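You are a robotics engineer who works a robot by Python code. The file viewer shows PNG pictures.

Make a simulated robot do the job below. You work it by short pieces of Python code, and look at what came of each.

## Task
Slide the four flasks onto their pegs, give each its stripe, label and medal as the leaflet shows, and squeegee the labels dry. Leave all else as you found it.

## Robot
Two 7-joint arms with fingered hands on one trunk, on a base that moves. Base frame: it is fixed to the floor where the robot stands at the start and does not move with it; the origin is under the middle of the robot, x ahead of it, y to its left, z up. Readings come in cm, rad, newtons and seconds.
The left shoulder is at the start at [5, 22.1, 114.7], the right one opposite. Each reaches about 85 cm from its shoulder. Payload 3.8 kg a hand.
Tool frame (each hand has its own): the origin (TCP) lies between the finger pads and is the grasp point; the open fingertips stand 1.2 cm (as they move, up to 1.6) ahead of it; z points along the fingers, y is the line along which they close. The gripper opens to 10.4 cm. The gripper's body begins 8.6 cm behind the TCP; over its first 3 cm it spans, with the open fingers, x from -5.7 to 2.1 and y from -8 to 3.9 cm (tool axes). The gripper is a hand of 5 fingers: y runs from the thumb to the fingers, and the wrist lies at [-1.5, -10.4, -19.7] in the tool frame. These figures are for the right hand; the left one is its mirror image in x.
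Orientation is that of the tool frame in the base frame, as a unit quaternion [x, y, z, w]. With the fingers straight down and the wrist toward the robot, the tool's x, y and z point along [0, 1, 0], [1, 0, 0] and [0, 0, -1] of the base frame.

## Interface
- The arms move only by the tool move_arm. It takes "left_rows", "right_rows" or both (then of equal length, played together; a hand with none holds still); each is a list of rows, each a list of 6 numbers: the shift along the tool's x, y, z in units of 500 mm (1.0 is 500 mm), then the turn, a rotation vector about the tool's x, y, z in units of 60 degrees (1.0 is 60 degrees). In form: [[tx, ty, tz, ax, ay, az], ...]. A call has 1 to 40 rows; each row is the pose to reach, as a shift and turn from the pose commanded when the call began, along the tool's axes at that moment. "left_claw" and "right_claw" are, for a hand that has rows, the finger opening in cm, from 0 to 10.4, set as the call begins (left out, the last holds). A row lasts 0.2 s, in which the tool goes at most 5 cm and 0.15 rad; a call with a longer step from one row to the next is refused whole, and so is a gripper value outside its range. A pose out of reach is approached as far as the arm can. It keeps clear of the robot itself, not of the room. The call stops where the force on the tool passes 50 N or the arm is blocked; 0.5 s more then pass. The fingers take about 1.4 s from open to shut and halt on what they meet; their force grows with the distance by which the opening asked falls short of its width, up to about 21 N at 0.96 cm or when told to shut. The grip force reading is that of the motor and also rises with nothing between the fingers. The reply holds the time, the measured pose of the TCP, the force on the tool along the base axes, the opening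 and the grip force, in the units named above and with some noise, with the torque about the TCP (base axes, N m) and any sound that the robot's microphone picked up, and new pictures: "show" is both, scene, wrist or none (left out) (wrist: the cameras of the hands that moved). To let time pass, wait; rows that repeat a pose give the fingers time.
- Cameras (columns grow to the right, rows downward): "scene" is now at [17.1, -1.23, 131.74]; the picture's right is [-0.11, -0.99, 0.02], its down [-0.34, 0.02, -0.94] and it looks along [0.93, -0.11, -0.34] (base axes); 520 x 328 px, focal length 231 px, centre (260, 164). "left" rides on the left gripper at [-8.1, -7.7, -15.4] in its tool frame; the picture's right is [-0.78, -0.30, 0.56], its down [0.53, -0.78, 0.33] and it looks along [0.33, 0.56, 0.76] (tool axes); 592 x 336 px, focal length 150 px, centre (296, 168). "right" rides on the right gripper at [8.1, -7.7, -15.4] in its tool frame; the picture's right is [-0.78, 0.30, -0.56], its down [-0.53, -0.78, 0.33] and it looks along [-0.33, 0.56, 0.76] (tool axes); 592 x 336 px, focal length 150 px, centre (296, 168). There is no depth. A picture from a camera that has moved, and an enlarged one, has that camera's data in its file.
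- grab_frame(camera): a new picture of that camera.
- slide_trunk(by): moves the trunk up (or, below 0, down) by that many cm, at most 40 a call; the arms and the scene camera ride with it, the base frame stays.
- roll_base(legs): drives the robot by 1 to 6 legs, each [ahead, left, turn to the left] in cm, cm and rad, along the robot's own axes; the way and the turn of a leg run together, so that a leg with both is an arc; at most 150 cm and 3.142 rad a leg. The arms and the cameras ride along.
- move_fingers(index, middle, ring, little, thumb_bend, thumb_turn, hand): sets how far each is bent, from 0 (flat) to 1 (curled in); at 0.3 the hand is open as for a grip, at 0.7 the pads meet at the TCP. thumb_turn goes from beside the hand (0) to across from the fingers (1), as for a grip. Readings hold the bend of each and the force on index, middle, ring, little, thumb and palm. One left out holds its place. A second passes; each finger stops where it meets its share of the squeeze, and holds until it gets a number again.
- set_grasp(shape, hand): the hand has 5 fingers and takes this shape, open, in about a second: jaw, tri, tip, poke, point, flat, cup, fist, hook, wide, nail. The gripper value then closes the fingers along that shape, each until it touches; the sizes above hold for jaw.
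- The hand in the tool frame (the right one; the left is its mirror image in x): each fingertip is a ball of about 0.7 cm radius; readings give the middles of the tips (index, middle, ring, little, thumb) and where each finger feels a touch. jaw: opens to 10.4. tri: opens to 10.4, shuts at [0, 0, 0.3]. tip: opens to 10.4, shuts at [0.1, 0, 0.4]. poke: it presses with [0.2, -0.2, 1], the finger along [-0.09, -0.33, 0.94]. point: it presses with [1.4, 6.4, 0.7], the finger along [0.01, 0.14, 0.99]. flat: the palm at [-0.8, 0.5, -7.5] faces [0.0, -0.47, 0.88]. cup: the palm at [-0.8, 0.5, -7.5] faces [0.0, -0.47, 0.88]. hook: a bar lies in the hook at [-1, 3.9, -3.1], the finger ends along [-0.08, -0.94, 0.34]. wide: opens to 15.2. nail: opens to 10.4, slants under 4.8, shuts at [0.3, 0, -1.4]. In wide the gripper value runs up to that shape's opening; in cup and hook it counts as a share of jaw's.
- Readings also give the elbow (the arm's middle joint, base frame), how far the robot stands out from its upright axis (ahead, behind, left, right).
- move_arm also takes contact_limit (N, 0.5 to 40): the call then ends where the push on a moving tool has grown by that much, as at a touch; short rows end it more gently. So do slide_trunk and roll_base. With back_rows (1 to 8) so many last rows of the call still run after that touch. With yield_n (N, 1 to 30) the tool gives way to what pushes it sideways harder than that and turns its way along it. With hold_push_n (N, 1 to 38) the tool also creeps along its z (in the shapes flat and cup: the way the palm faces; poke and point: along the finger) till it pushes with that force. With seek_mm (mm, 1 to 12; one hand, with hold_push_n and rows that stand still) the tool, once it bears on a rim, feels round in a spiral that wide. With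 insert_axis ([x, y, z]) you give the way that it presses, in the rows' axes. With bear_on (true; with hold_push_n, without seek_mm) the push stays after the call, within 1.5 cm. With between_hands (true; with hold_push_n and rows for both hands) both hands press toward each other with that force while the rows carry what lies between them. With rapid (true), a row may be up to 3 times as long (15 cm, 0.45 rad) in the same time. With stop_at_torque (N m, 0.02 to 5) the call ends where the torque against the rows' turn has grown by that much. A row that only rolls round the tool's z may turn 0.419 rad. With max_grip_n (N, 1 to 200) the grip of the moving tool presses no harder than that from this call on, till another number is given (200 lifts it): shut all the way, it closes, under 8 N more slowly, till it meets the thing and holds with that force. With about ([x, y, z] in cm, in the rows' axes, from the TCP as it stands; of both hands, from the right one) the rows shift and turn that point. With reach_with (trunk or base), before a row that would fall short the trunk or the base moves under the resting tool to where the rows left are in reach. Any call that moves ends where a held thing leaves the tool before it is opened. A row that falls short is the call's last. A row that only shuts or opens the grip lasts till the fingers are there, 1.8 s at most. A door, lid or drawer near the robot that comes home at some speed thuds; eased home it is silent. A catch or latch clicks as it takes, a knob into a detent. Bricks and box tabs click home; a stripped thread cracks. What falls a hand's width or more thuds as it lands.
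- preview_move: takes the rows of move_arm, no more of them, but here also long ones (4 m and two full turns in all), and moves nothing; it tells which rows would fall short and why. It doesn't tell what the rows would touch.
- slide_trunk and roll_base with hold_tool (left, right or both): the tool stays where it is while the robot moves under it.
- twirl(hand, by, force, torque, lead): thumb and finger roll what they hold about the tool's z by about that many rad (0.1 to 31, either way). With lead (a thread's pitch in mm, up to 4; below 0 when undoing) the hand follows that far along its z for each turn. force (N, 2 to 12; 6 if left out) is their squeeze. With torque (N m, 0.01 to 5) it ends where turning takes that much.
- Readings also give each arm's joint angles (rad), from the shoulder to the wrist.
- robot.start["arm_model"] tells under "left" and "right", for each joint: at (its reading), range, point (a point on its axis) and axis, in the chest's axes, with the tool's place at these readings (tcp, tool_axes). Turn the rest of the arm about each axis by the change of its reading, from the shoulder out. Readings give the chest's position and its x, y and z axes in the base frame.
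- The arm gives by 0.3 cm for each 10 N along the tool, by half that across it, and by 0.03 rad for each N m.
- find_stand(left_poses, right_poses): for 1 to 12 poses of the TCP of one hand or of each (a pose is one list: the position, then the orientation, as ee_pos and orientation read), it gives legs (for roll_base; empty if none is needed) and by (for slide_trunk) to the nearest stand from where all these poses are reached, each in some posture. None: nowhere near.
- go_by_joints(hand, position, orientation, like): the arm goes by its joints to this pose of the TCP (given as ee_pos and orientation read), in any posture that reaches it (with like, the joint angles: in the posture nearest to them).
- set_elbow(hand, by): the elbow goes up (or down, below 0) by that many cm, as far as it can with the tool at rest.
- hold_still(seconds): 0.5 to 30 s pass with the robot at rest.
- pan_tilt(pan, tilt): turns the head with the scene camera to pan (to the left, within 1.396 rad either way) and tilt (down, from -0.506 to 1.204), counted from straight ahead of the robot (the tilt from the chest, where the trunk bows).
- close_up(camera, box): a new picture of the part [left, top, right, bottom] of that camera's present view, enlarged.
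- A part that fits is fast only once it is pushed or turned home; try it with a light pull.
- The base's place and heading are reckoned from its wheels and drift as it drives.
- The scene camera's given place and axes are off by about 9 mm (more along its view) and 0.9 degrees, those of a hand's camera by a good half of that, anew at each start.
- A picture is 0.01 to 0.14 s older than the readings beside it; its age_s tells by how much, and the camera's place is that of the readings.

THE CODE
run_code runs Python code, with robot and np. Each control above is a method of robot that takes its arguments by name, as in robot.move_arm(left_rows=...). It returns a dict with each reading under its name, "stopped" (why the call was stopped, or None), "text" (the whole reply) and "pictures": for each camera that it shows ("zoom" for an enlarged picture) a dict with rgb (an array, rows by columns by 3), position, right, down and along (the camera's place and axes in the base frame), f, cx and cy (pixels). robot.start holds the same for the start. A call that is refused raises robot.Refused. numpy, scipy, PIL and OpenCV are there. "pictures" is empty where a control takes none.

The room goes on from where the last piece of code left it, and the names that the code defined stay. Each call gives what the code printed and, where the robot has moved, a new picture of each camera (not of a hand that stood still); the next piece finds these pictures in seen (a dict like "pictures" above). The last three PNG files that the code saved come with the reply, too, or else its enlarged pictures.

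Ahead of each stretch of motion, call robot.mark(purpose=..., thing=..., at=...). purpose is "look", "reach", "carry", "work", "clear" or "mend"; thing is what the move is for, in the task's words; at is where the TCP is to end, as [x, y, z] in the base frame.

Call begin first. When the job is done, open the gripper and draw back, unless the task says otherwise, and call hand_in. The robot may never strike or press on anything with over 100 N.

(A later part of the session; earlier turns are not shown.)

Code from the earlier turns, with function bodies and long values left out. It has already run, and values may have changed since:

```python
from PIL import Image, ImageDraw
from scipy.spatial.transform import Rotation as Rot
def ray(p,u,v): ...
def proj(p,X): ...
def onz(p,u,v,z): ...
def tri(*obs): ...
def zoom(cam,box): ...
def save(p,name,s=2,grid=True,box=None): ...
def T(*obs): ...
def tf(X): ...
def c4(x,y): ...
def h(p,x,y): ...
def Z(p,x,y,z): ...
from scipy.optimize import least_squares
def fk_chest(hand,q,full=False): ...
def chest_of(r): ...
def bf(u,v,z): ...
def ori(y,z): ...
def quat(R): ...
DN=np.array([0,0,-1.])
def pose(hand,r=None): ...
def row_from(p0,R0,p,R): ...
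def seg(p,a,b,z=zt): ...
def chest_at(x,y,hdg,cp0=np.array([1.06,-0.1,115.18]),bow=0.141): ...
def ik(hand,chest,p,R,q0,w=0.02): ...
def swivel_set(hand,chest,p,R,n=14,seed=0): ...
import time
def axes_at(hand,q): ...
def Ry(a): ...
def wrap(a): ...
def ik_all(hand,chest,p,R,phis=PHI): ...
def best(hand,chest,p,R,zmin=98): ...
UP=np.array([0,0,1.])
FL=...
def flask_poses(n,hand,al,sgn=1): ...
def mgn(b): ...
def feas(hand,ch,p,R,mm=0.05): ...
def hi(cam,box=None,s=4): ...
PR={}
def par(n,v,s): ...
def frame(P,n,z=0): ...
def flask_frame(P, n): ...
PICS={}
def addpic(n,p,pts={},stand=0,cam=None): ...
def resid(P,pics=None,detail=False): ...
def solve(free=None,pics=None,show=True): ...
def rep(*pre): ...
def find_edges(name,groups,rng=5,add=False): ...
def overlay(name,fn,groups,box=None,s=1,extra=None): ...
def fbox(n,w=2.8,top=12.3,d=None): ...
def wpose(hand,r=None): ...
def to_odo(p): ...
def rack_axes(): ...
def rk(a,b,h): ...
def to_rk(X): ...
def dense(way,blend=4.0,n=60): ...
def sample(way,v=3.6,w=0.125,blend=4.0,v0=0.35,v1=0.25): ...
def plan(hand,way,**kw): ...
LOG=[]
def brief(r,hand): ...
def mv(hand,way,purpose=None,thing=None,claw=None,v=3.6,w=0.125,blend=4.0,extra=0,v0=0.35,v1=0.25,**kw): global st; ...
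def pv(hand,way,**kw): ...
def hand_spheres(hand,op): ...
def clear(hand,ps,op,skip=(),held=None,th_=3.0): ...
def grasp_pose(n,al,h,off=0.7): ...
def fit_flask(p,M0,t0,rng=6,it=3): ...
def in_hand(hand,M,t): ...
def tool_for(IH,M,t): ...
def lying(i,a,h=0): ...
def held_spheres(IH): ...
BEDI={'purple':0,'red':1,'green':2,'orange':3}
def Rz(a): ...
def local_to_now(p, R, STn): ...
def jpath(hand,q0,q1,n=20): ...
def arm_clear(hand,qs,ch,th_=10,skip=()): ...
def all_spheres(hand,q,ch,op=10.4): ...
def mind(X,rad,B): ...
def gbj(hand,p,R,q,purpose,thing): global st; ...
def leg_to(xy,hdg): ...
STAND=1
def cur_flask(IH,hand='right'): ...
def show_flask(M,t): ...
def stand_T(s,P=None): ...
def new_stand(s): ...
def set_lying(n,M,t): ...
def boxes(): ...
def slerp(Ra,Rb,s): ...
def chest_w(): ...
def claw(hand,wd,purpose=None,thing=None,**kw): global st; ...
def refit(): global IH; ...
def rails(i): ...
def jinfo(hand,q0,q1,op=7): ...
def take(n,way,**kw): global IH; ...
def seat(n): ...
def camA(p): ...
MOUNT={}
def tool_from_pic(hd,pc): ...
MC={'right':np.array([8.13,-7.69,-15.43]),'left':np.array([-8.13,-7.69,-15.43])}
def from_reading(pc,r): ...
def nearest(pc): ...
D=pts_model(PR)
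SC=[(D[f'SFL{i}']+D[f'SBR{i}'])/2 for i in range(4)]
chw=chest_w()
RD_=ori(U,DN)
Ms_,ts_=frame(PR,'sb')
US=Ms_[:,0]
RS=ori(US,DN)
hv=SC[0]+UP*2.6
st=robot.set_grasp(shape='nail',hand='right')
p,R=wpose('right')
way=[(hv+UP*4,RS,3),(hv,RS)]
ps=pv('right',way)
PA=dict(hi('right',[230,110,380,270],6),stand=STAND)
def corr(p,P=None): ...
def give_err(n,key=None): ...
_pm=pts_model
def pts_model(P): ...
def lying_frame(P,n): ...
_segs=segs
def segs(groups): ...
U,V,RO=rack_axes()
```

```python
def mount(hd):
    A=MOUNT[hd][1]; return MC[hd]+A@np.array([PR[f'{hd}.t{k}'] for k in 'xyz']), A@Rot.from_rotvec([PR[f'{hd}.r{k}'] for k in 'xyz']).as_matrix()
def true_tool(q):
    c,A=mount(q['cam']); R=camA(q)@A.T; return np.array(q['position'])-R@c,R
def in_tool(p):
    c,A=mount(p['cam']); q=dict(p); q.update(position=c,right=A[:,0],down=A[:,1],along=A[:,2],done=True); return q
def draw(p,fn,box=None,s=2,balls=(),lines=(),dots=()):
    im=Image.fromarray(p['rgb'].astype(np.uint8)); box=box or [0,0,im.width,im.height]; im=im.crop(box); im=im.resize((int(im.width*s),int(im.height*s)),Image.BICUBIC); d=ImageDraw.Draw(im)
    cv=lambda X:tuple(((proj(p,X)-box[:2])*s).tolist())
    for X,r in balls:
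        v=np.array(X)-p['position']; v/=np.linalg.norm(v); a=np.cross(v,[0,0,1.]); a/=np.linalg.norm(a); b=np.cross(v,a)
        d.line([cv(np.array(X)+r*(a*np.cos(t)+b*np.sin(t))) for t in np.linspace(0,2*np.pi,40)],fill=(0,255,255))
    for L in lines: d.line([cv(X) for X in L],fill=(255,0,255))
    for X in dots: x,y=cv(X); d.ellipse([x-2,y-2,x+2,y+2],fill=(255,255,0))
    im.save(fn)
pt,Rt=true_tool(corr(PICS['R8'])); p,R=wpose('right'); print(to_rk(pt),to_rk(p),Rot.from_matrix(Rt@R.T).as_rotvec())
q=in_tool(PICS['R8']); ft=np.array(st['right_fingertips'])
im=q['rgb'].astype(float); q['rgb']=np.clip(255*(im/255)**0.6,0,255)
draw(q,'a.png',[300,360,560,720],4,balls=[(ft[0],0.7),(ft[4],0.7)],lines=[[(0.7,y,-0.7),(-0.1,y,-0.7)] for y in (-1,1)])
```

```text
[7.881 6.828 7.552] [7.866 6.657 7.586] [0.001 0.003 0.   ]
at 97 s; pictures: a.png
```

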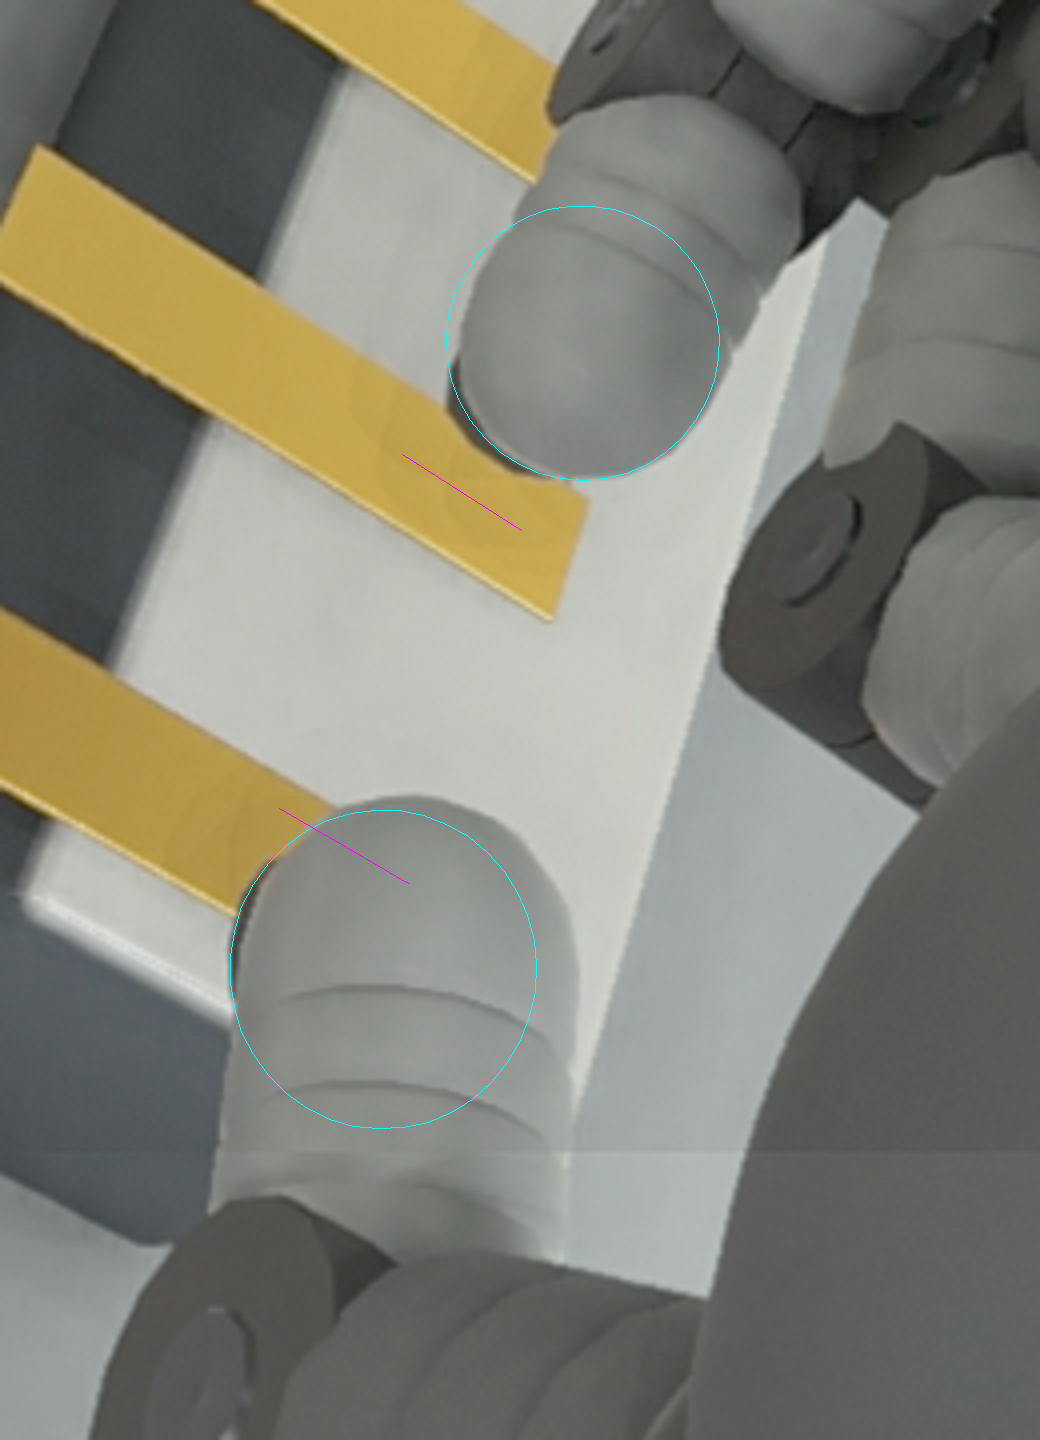

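```python
OFF=pt-p
D=pts_model(PR); SC=[(D[f'SFL{i}']+D[f'SBR{i}'])/2 for i in range(4)]; Ms_,ts_=frame(PR,'sb'); US=Ms_[:,0]; RS=ori(US,DN)
tg=SC[0]-RS@[0.55,-0.2,0]-OFF
mv('right',[(tg-UP*0.15,R)],'reach','stripe',claw=1.5,v=1.0); print(st['right_fingertips'])
def press(hand,n,rows=3,**kw):
    global st
    st=robot.move_arm(**{hand+'_rows':[[0]*6]*rows},hold_push_n=n,**kw); LOG.append(st); brief(st,hand); print(st[hand+'_fingertips'][0],st[hand+'_fingertips'][4])
def snap(hand,box=(262,160,342,250),s=6):
    P_=dict(hi(hand,list(box),s),stand=STAND); P_['rd']=st; return P_
def bright(p,g=0.7): q=dict(p); q['rgb']=np.clip(255*(p['rgb']/255.)**g,0,255); return q
save(bright(snap('right')),'a.png',s=2)
```

```text
t=98.2 stop=None right rk=[8.13 6.09 4.92] F=[-0.6, -0.4, 0.0] T=[0.01, 0.0, -0.01] w=1.41 gf=0.1 ff=[0.1, 0.0, 0.1, 0.0, 0.1, 0.0] el=[ 44. -36. 110.] q=[1.084, 0.183, -1.121, 1.278, 0.44, -1.319, 0.976]
   | right joints allow a turn about the tool's z of: [1.047, -1.571]
   rows 5 err [-0.05  0.08  0.07] [-0.003 -0.     0.   ]
[[0.33, 1.52, -1.31], [-0.89, -0.44, -4.66], [-2.49, -0.68, -5.5], [-3.71, -0.77, -6.05], [0.32, -1.54, -1.47]]
at 98 s; pictures: scene, right, a.png
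```

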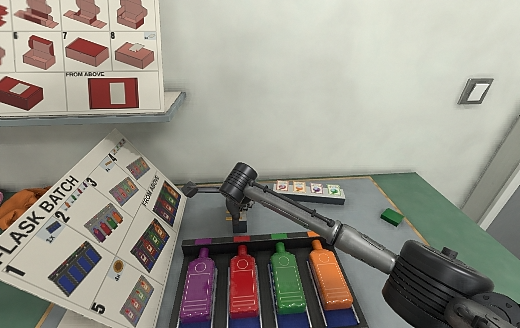

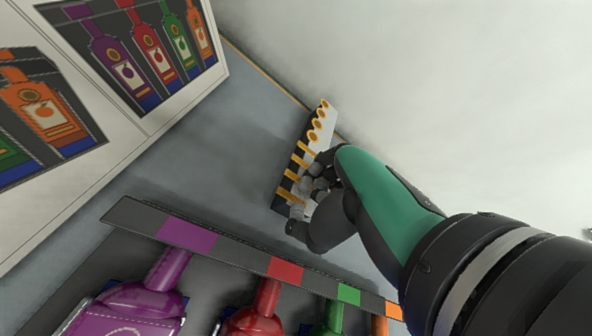

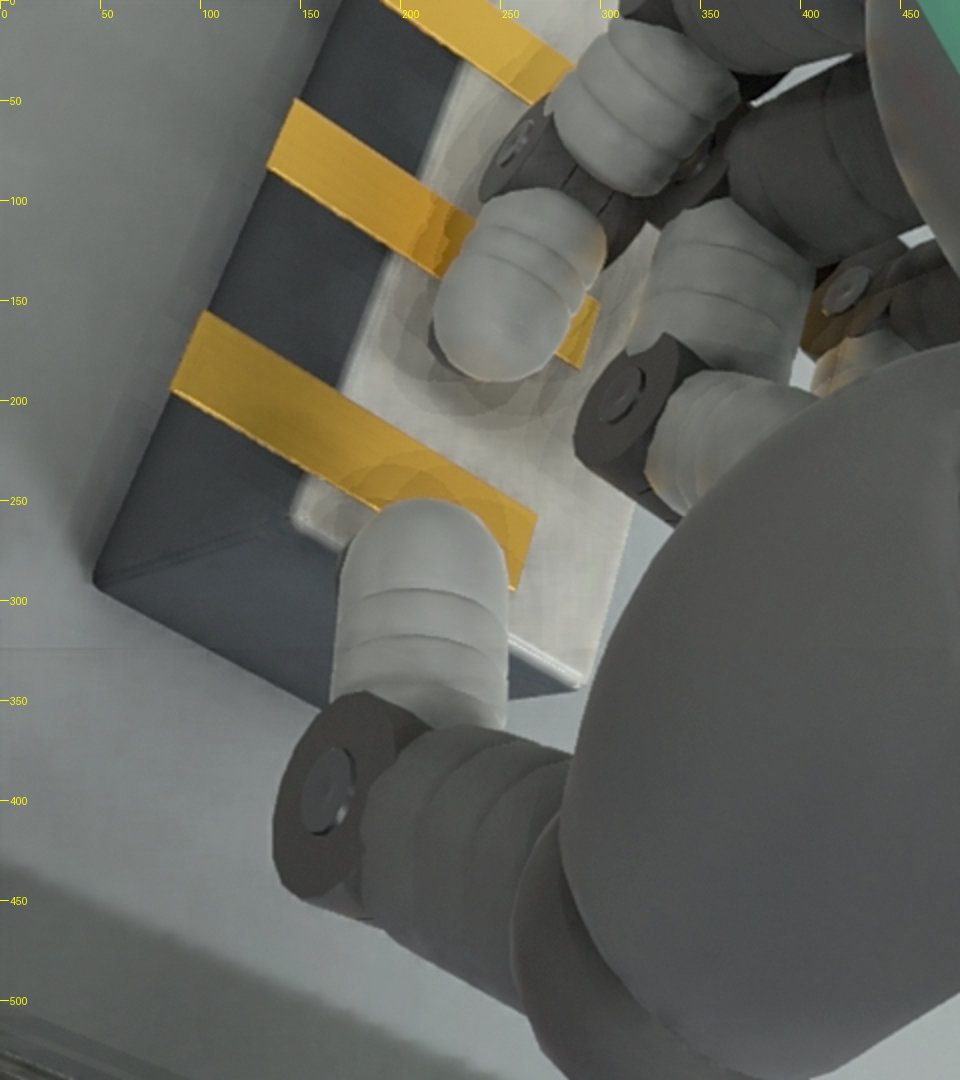

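```python
robot.mark(purpose='reach',thing='stripe',at=[float(x) for x in to_odo(tg-UP*0.7).round(1)])
press('right',3,rows=4)
print(st['right_touch'] if 'right_touch' in st else None)
save(bright(snap('right')),'a.png',s=2)
```

```text
t=99.3 stop=None right rk=[8.07 6.07 4.41] F=[-0.9, 0.1, 0.0] T=[-0.01, -0.04, 0.03] w=1.41 gf=0.2 ff=[0.0, 0.0, 0.1, 0.0, 0.0, 0.1] el=[ 45. -36. 110.] q=[1.079, 0.182, -1.124, 1.271, 0.435, -1.309, 0.977]
   | left_mean force: [0.16, -0.2, -0.12]
   | right_mean force: [0.38, 0.28, 0.17]
   | right joints allow a turn about the tool's z of: [1.047, -1.571]
[0.33, 1.52, -1.31] [0.32, -1.54, -1.47]
None
at 99 s; pictures: scene, right, a.png
```

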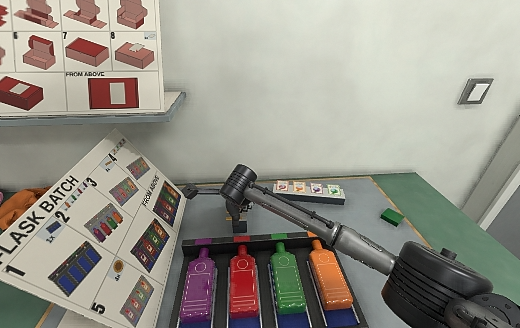

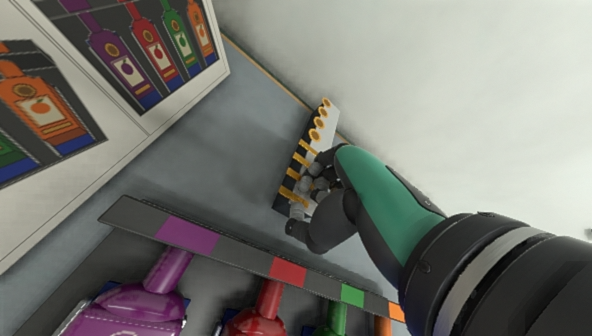

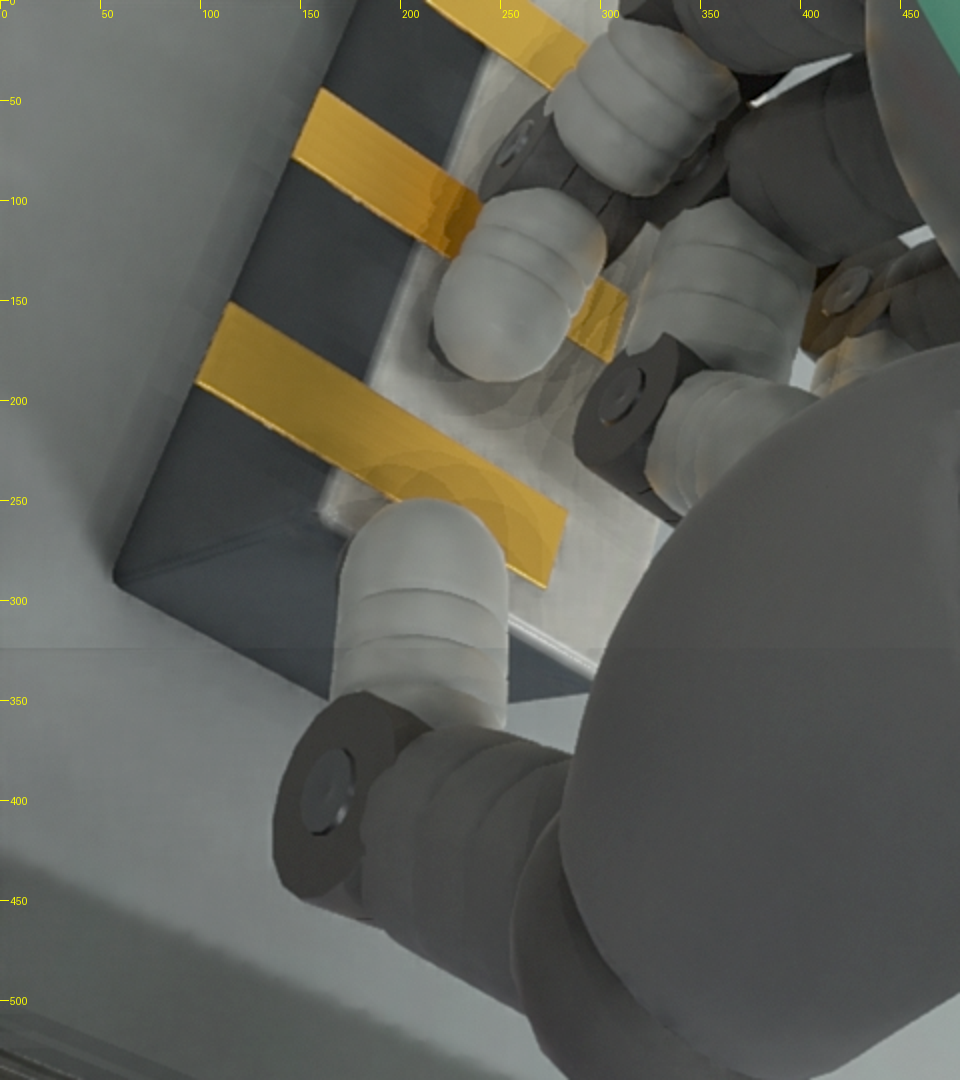

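```python
press('right',3,rows=5)
print(st.get('right_touch'))
save(bright(snap('right')),'a.png',s=2)
```

```text
t=100.6 stop=None right rk=[8.16 6.14 4.26] F=[0.1, -0.9, 2.7] T=[0.04, -0.04, 0.02] w=1.52 gf=0.0 ff=[2.5, 0.0, 0.0, 0.0, 0.4, 0.1] el=[ 44. -36. 110.] q=[1.075, 0.182, -1.124, 1.265, 0.431, -1.304, 0.979]
   | left_mean force: [-0.01, -0.23, 0.17]
   | right_mean force: [0.0, -0.28, 1.99]
   | right_touch: [[0.64, 1.64, -0.72], -, -, -, [-0.06, -0.94, -0.78]]
   | right joints allow a turn about the tool's z of: [1.047, -1.571]
[0.3, 1.46, -1.35] [0.32, -1.54, -1.47]
[[0.64, 1.64, -0.72], None, None, None, [-0.06, -0.94, -0.78]]
at 101 s; pictures: scene, a.png
```

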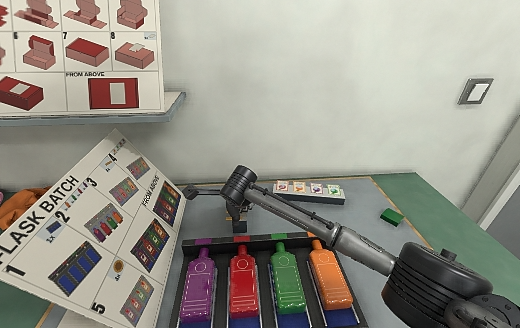

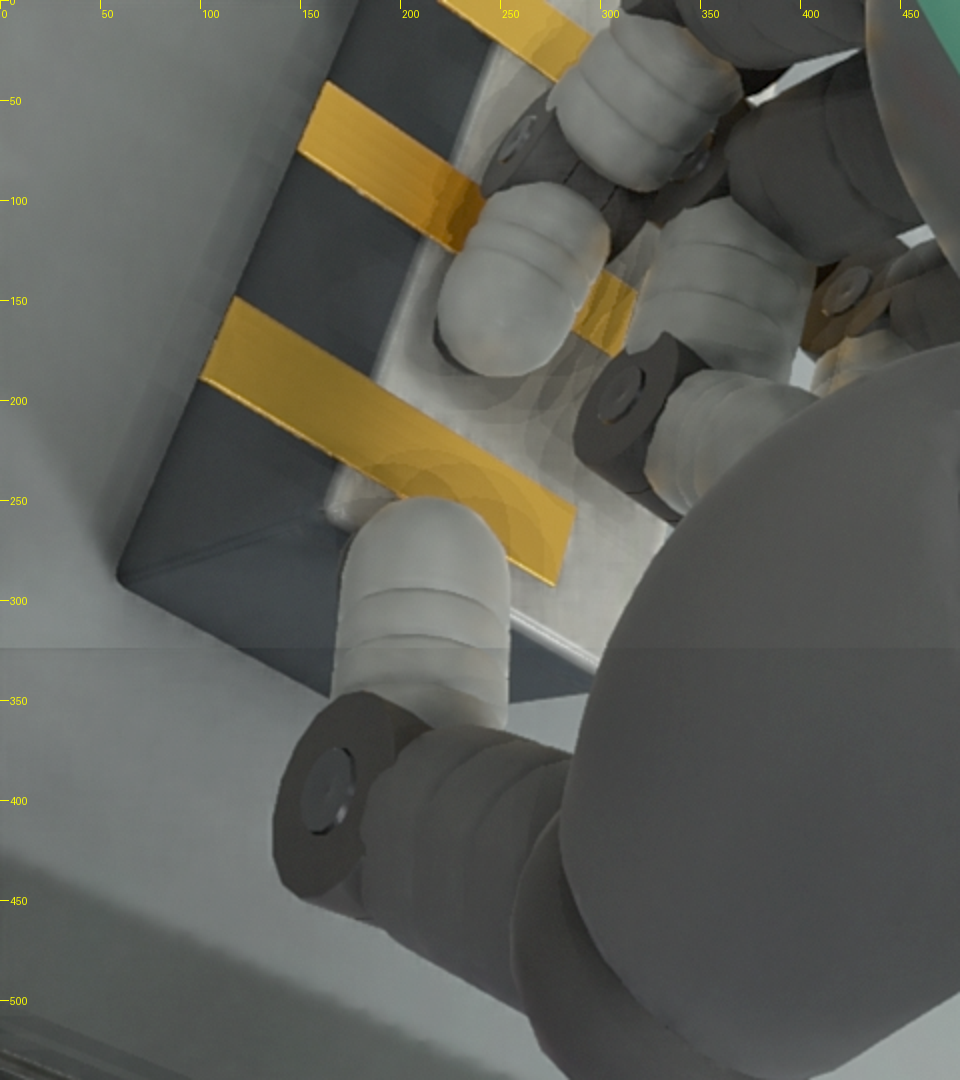

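```python
robot.mark(purpose='reach',thing='stripe',at=st['right_ee_pos'])
press('right',3,rows=1,right_claw=0,max_grip_n=5)
save(bright(snap('right')),'a.png',s=2)
```

```text
t=101.3 stop=None right rk=[8.23 6.16 4.2 ] F=[2.5, 2.0, 3.7] T=[0.03, -0.01, 0.02] w=0.59 gf=1.7 ff=[4.7, 0.1, 0.0, 0.0, 0.0, 0.0] el=[ 44. -36. 110.] q=[1.077, 0.182, -1.124, 1.265, 0.431, -1.302, 0.979]
   | right_touch: [[0.51, 0.63, -0.76], -, -, -, -]
   | right joints allow a turn about the tool's z of: [1.047, -1.571]
[0.35, 0.8, -1.33] [0.24, -1.21, -1.53]
at 101 s; pictures: scene, right, a.png
```

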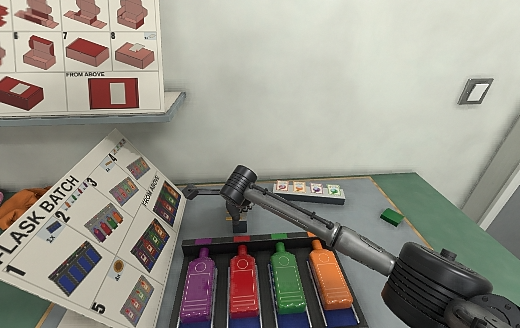

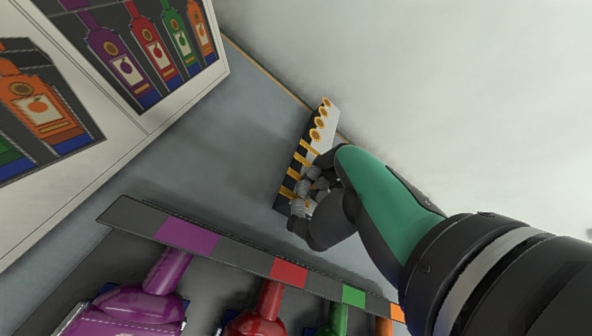

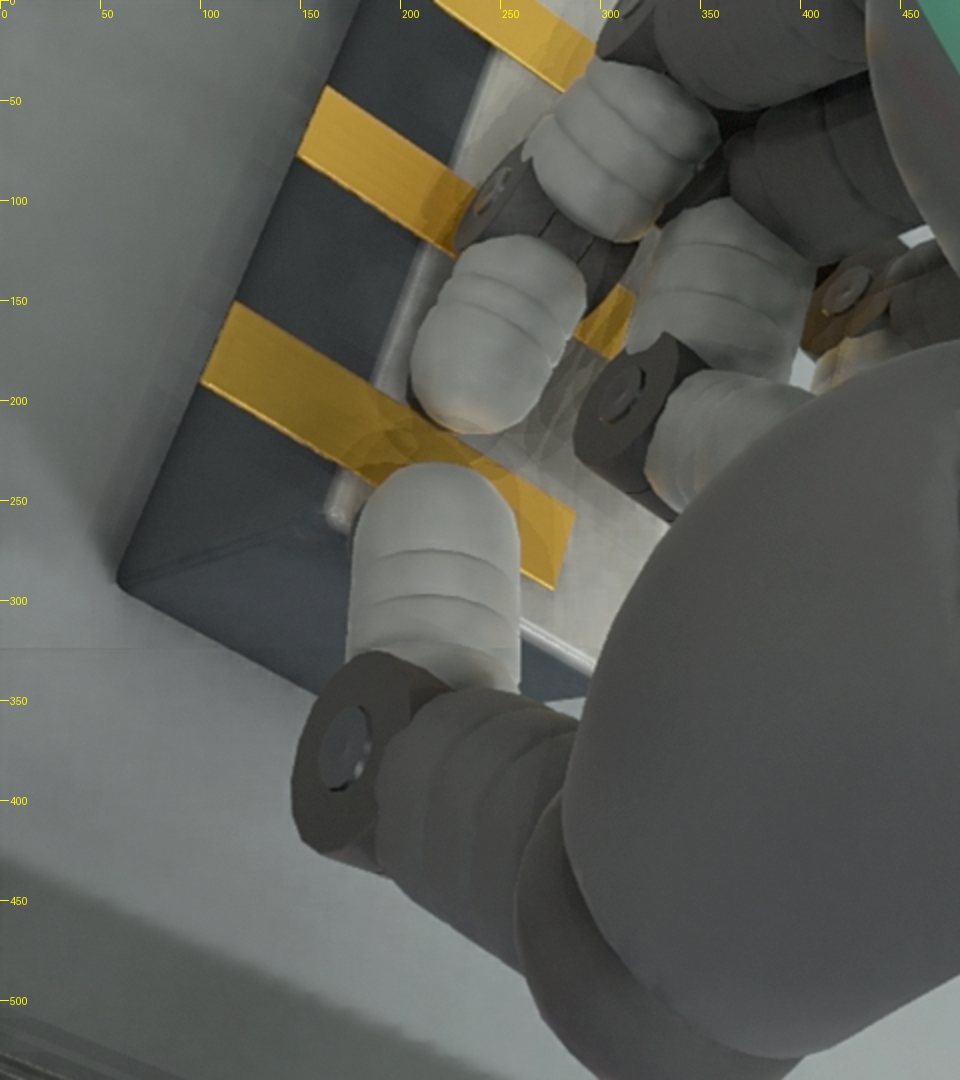

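```python
st=robot.hold_still(seconds=0.5); brief(st,'right'); print(st['right_fingertips'])
P_=snap('right'); q=in_tool(bright(P_)); ft=np.array(st['right_fingertips'])
draw(q,'a.png',[60,100,360,360],4,balls=[(ft[0],0.7),(ft[4],0.7)],dots=[x for x in st['right_touch'] if x])
```

```text
t=101.8 stop=None right rk=[8.2  6.13 4.03] F=[-0.7, 0.3, 1.2] T=[0.02, -0.01, -0.06] w=0.41 gf=5.8 ff=[1.0, 0.0, 0.0, 0.0, 0.9, 0.0] el=[ 44. -36. 110.] q=[1.075, 0.18, -1.124, 1.265, 0.431, -1.304, 0.979]
   | left_mean force: [-0.36, -0.14, -0.23]
   | right_mean force: [1.24, 0.59, 2.25]
   | right_touch: [[0.65, 0.38, -0.9], -, -, -, [-0.14, -0.5, -0.74]]
[[0.43, 0.49, -1.56], [-0.84, -0.37, -4.96], [-2.44, -0.73, -5.78], [-3.56, -0.79, -6.38], [0.31, -1.07, -1.59]]
at 102 s; pictures: scene, a.png
```

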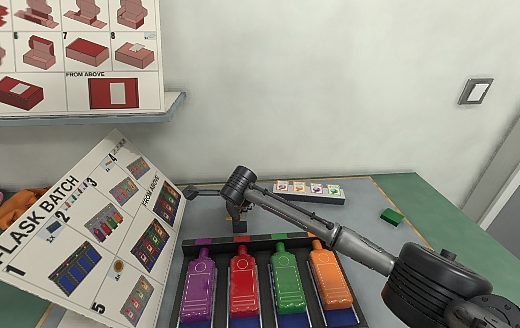

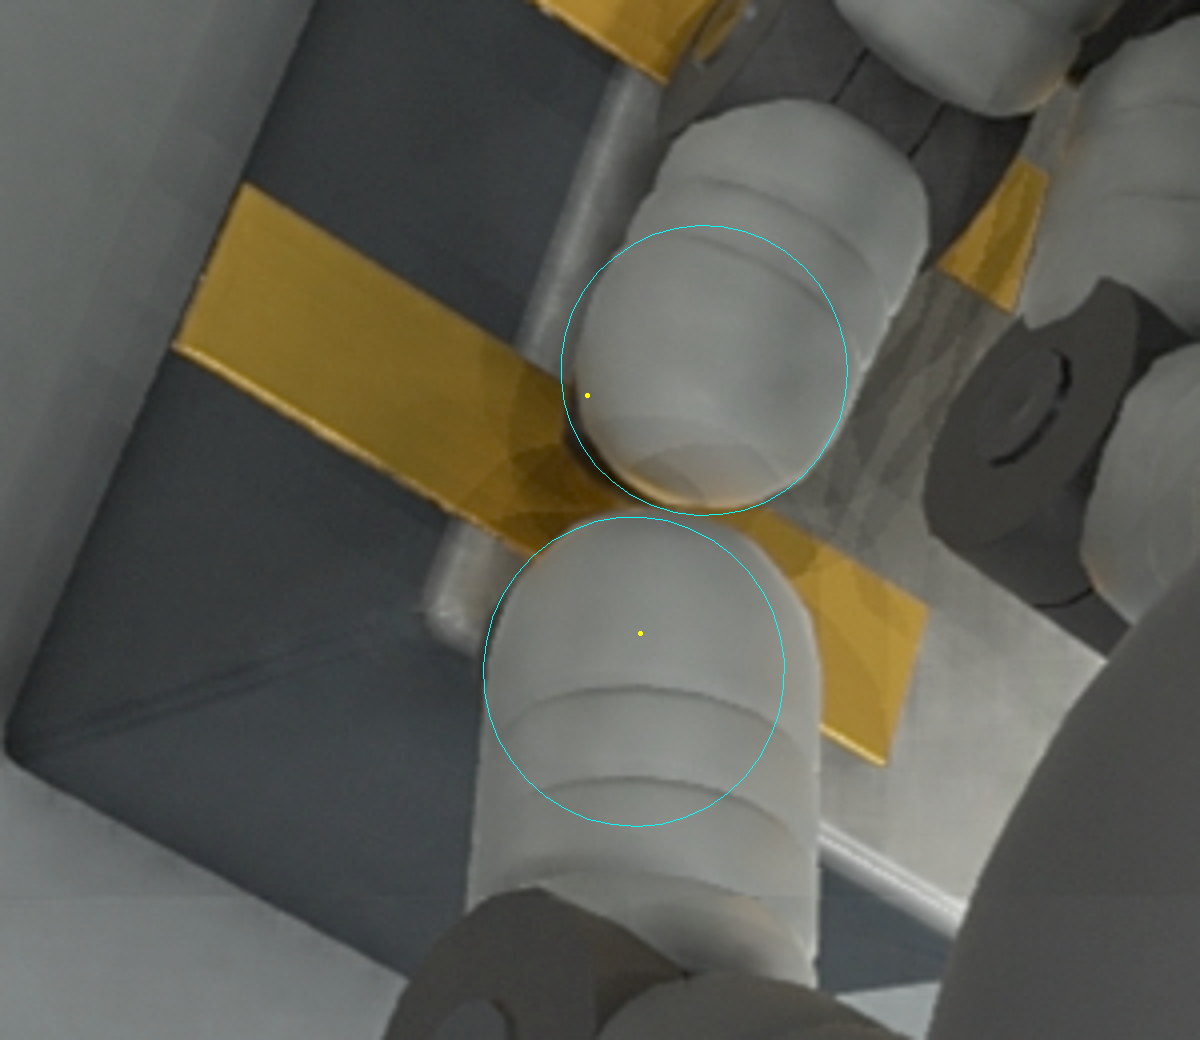

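```python
p,R=wpose('right')
mv('right',[(p+UP*0.75,R)],'carry','stripe',v=0.4,v0=1,v1=1); print(st['right_fingertips'])
P_=snap('right',(250,130,350,250)); save(bright(P_),'a.png',s=1.7)
```

```text
t=102.8 stop=stopped in row 2 (right hand): the held thing left the tool; the commanded pose is now the measured one right rk=[8.11 6.07 4.49] F=[-0.3, -0.4, 0.1] T=[0.02, 0.01, 0.01] w=0.0 gf=4.8 ff=[0.0, 0.0, 0.0, 0.1, 0.1, 0.0] el=[ 44. -36. 110.] q=[1.077, 0.185, -1.119, 1.274, 0.435, -1.312, 0.976]
   | right joints allow a turn about the tool's z of: [1.047, -1.571]
   | stopped in row 2 (right hand): the held thing left the tool; the commanded pose is now the measured one
   rows 2 err [-0.09 -0.06 -0.29] [ 0. -0.  0.]
[[0.43, 0.33, -1.54], [-0.74, -0.23, -5.61], [-2.51, -0.67, -6.26], [-3.71, -0.56, -6.87], [0.29, -0.83, -1.62]]
at 103 s; pictures: scene, right, a.png
```

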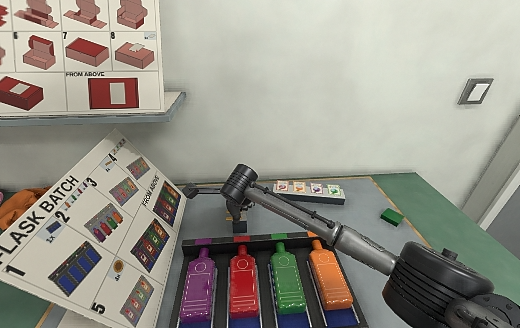

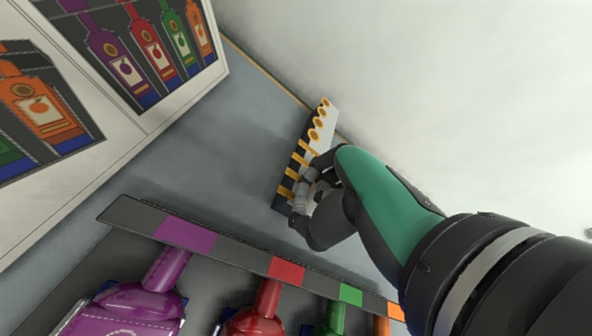

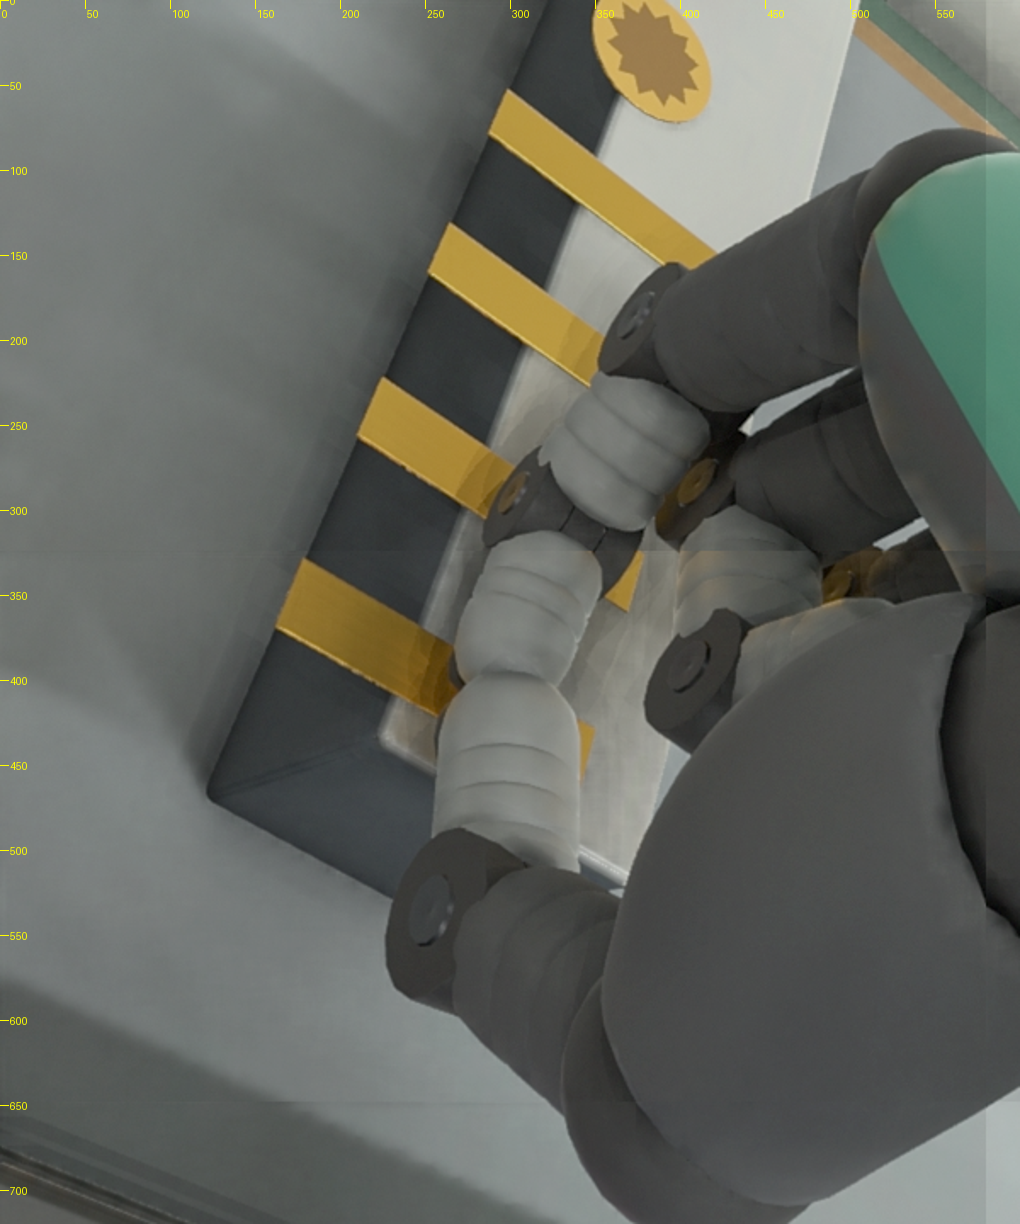

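```python
def locate(P_,groups,rng=6,show=True):
    n='_loc'; PICS[n]=dict(P_,pts={},edges=[]); PICS[n].pop('err',None)
    for k in range(6): PR.pop(f'e.{n}.{k}',None)
    give_err(n)
    try:
        for rr in (rng,3):
            k=find_edges(n,groups,rr); D=pts_model(PR); p=PICS[n]; ks=[f'e.{n}.{j}' for j in range(6)]
            A3=np.array([D[e[0]] for e in p['edges']]);B3=np.array([D[e[1]] for e in p['edges']]);X=np.array([e[2] for e in p['edges']])
            def f(x):
                P=dict(PR); P.update(zip(ks,x)); q=corr(p,P); A=proj(q,A3);B=proj(q,B3); d=B-A; d/=np.linalg.norm(d,axis=1)[:,None]; r=d[:,0]*(X-A)[:,1]-d[:,1]*(X-A)[:,0]
                return np.concatenate([r/np.sqrt(1+np.abs(r)),x/np.array([.1,.1,.1,.003,.003,.003])])
            s=least_squares(f,[PR[k_] for k_ in ks]); PR.update(zip(ks,map(float,s.x)))
        q=corr(PICS[n])
    finally:
        del PICS[n]
        for j in range(6): PR.pop(f'e.{n}.{j}',None)
    if q['cam']!='scene':
        global OFF,ROFF
        pt,Rt=true_tool(q); p,R=wpose(q['cam']); OFF=pt-p; ROFF=Rt@R.T
        if show: print('locate',k,'rms',np.sqrt((s.fun[:-6]**2).mean()).round(2),'true',to_rk(pt).round(2),'off',(to_rk(pt)-to_rk(p)).round(2),Rot.from_matrix(ROFF).as_rotvec().round(3))
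    return q
def ttool(hand): p,R=wpose(hand); return p+OFF,ROFF@R
def tool_xyz(hand,X): p,R=ttool(hand); return (np.array(X)-p)@R
q=locate(P_,['S0','S1','S2','S3','M0']); print('stripe0 in tool',tool_xyz('right',SC[0]))
p,R=wpose('right'); want=np.array([-1.0,0.0,-0.25]); d=ttool('right')[1]@(tool_xyz('right',SC[0])-want)
mv('right',[(p+d,R)],'mend','stripe',claw=1.25,v=0.6,v0=1,v1=0.6,extra=2); print(st['right_fingertips'])
P_=snap('right',(250,130,350,250)); q=locate(P_,['S0','S1','S2','S3','M0']); print('stripe0 in tool',tool_xyz('right',SC[0])); save(bright(P_),'a.png',s=1.7)
```

```text
locate 41 rms 0.32 true [8.03 6.07 4.53] off [-0.09  0.    0.04] [-0.001  0.003  0.   ]
stripe0 in tool [ 0.656 -0.031 -0.432]
t=104.3 stop=None right rk=[8.08 7.65 4.62] F=[0.0, -1.0, -0.1] T=[-0.03, 0.03, 0.0] w=1.25 gf=0.0 ff=[0.0, 0.0, 0.1, 0.0, 0.1, 0.1] el=[ 44. -35. 110.] q=[1.087, 0.136, -1.124, 1.236, 0.422, -1.318, 0.984]
   | left_mean force: [0.42, -0.15, 0.02]
   | right_mean force: [0.04, -0.04, -0.13]
   | right joints allow a turn about the tool's z of: [1.047, -1.571]
   rows 6 err [-0.02 -0.07 -0.06] [ 0. -0.  0.]
[[0.31, 1.37, -1.26], [-0.91, -0.42, -4.63], [-2.47, -0.72, -5.5], [-3.66, -0.84, -6.19], [0.3, -1.49, -1.52]]
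locate 34 rms 0.41 true [7.96 7.74 4.74] off [-0.12  0.08  0.12] [-0.001  0.004  0.002]
stripe0 in tool [-1.009  0.055 -0.228]
at 104 s; pictures: scene, right, a.png
```

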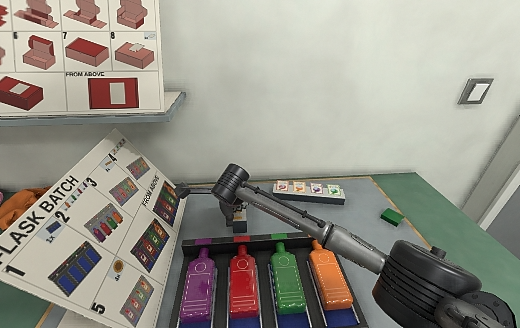

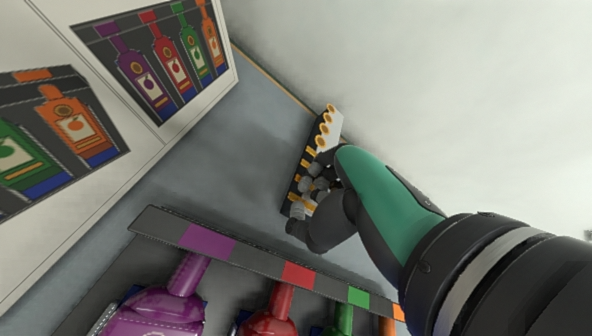

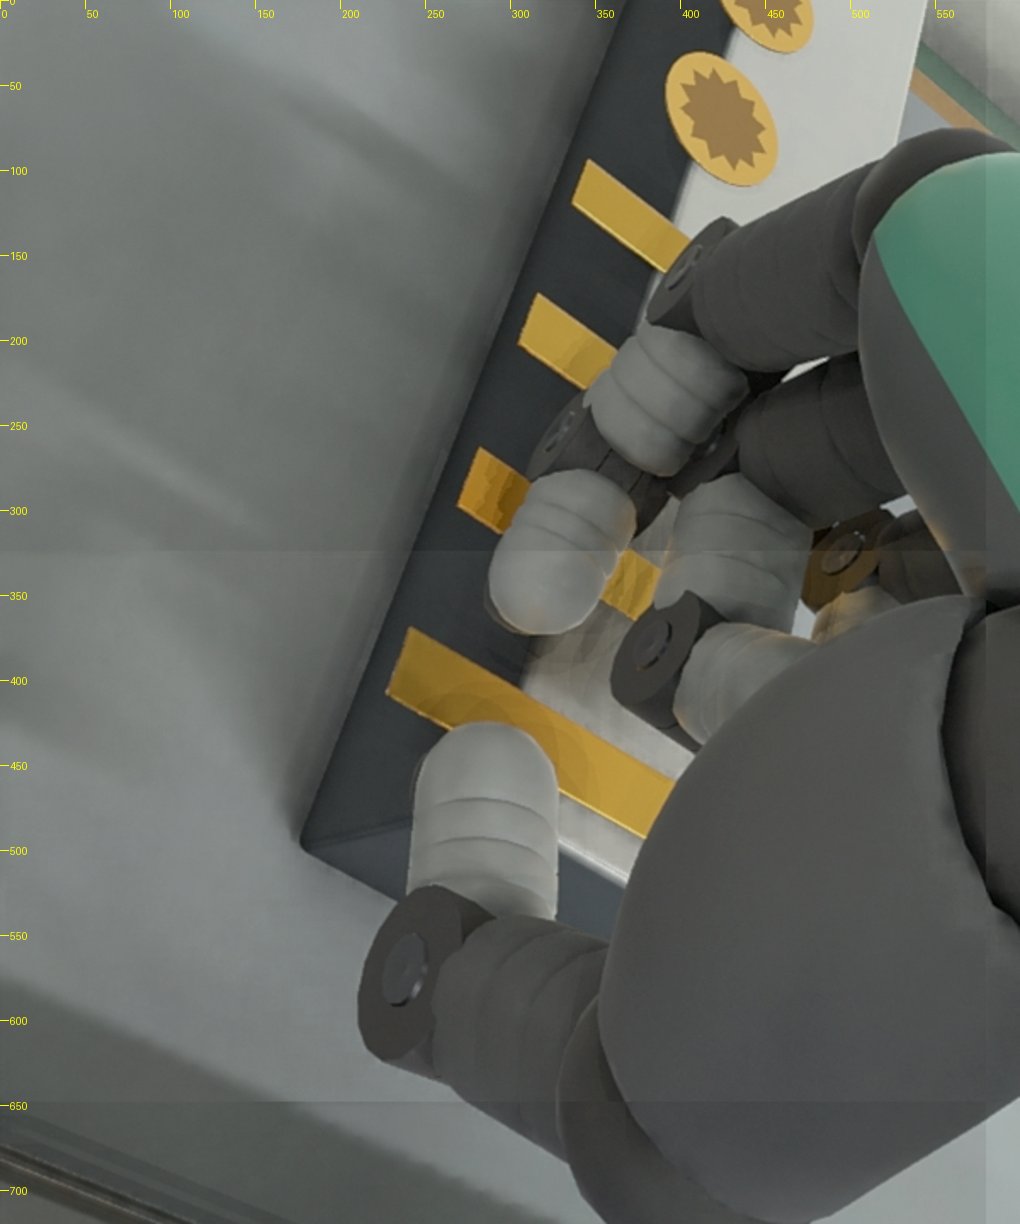

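```python
p,R=wpose('right'); want=np.array([-1.0,-0.02,-1.1]); d=ttool('right')[1]@(tool_xyz('right',SC[0])-want)
mv('right',[(p+d,R)],'mend','stripe',v=0.25,v0=1,v1=0.6,contact_limit=1.5); print(st['right_fingertips'])
P_=snap('right',(250,130,350,250)); q=locate(P_,['S0','S1','S2','S3','M0']); print('stripe0 in tool',tool_xyz('right',SC[0])); save(bright(P_),'a.png',s=1.7)
```

```text
t=105.9 stop=stopped in row 4 (right hand): the force on the tool changed by as much as was asked; the commanded pose now lies on the row's line, as far along as the tool got right rk=[8.22 7.85 3.9 ] F=[-0.8, 0.2, 1.7] T=[0.02, -0.03, 0.01] w=1.26 gf=0.0 ff=[0.9, 0.0, 0.0, 0.0, 0.0, 0.1] el=[ 44. -34. 110.] q=[1.079, 0.131, -1.127, 1.22, 0.412, -1.3, 0.986]
   | right_touch: [[-0.02, 2.18, -0.99], -, -, -, -]
   | right joints allow a turn about the tool's z of: [0.873, -1.571]
   | stopped in row 4 (right hand): the force on the tool changed by as much as was asked; the commanded pose now lies on the row's line, as far along as the tool got
   rows 4 err [0.06 0.2  0.15] [-0.003 -0.     0.001]
[[0.28, 1.42, -1.46], [-0.91, -0.42, -4.63], [-2.47, -0.72, -5.5], [-3.51, -0.79, -6.05], [0.3, -1.49, -1.52]]
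locate 31 rms 0.48 true [8.   7.8  3.96] off [-0.22 -0.05  0.06] [ 0.001  0.003 -0.001]
stripe0 in tool [-1.067  0.015 -1.006]
at 106 s; pictures: scene, right, a.png
```

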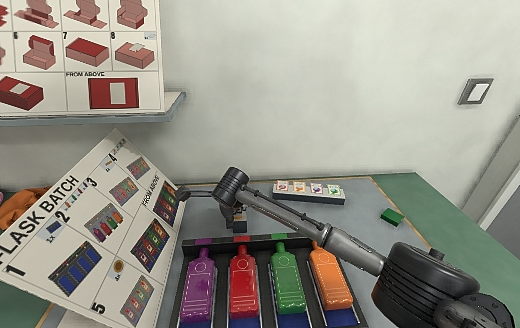

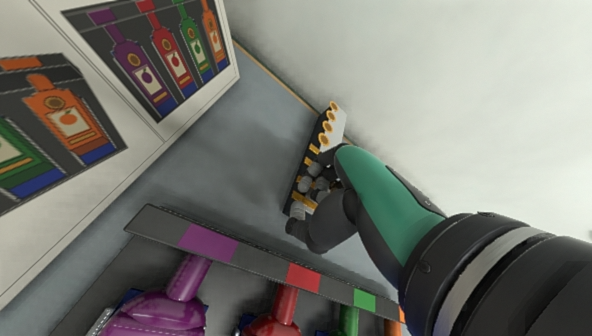

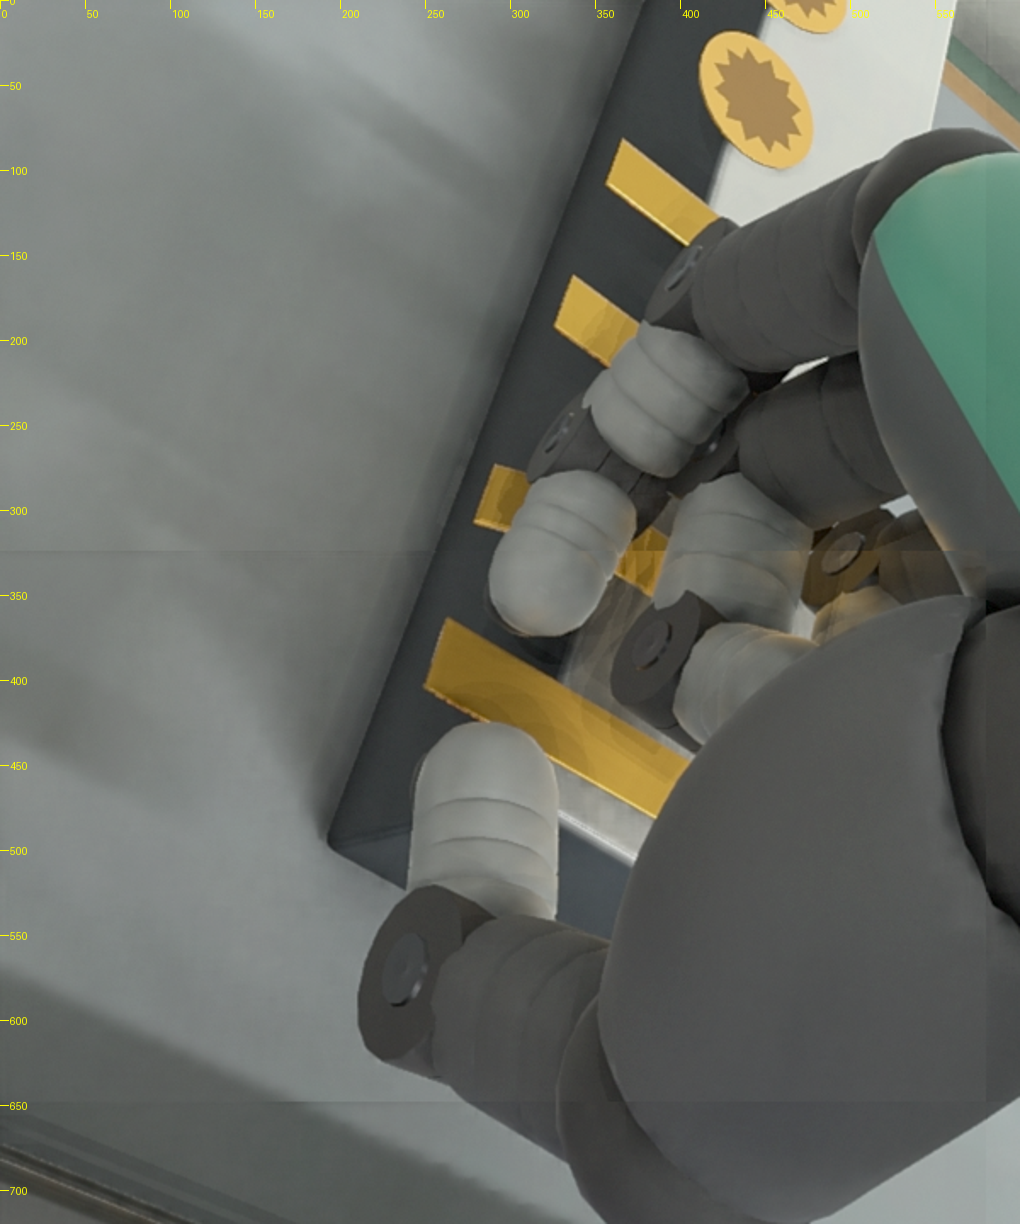

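```python
D=pts_model(PR)
draw(bright(q),'a.png',[230,200,440,400],5,lines=[[D[f'S{c}{i}'] for c in ('BL','BR','FR','FL','BL')] for i in range(3)])
save(bright(hi('scene',[210,195,265,245],6)),'b.png',s=3)
```

```text
at 106 s; pictures: a.png, b.png
```

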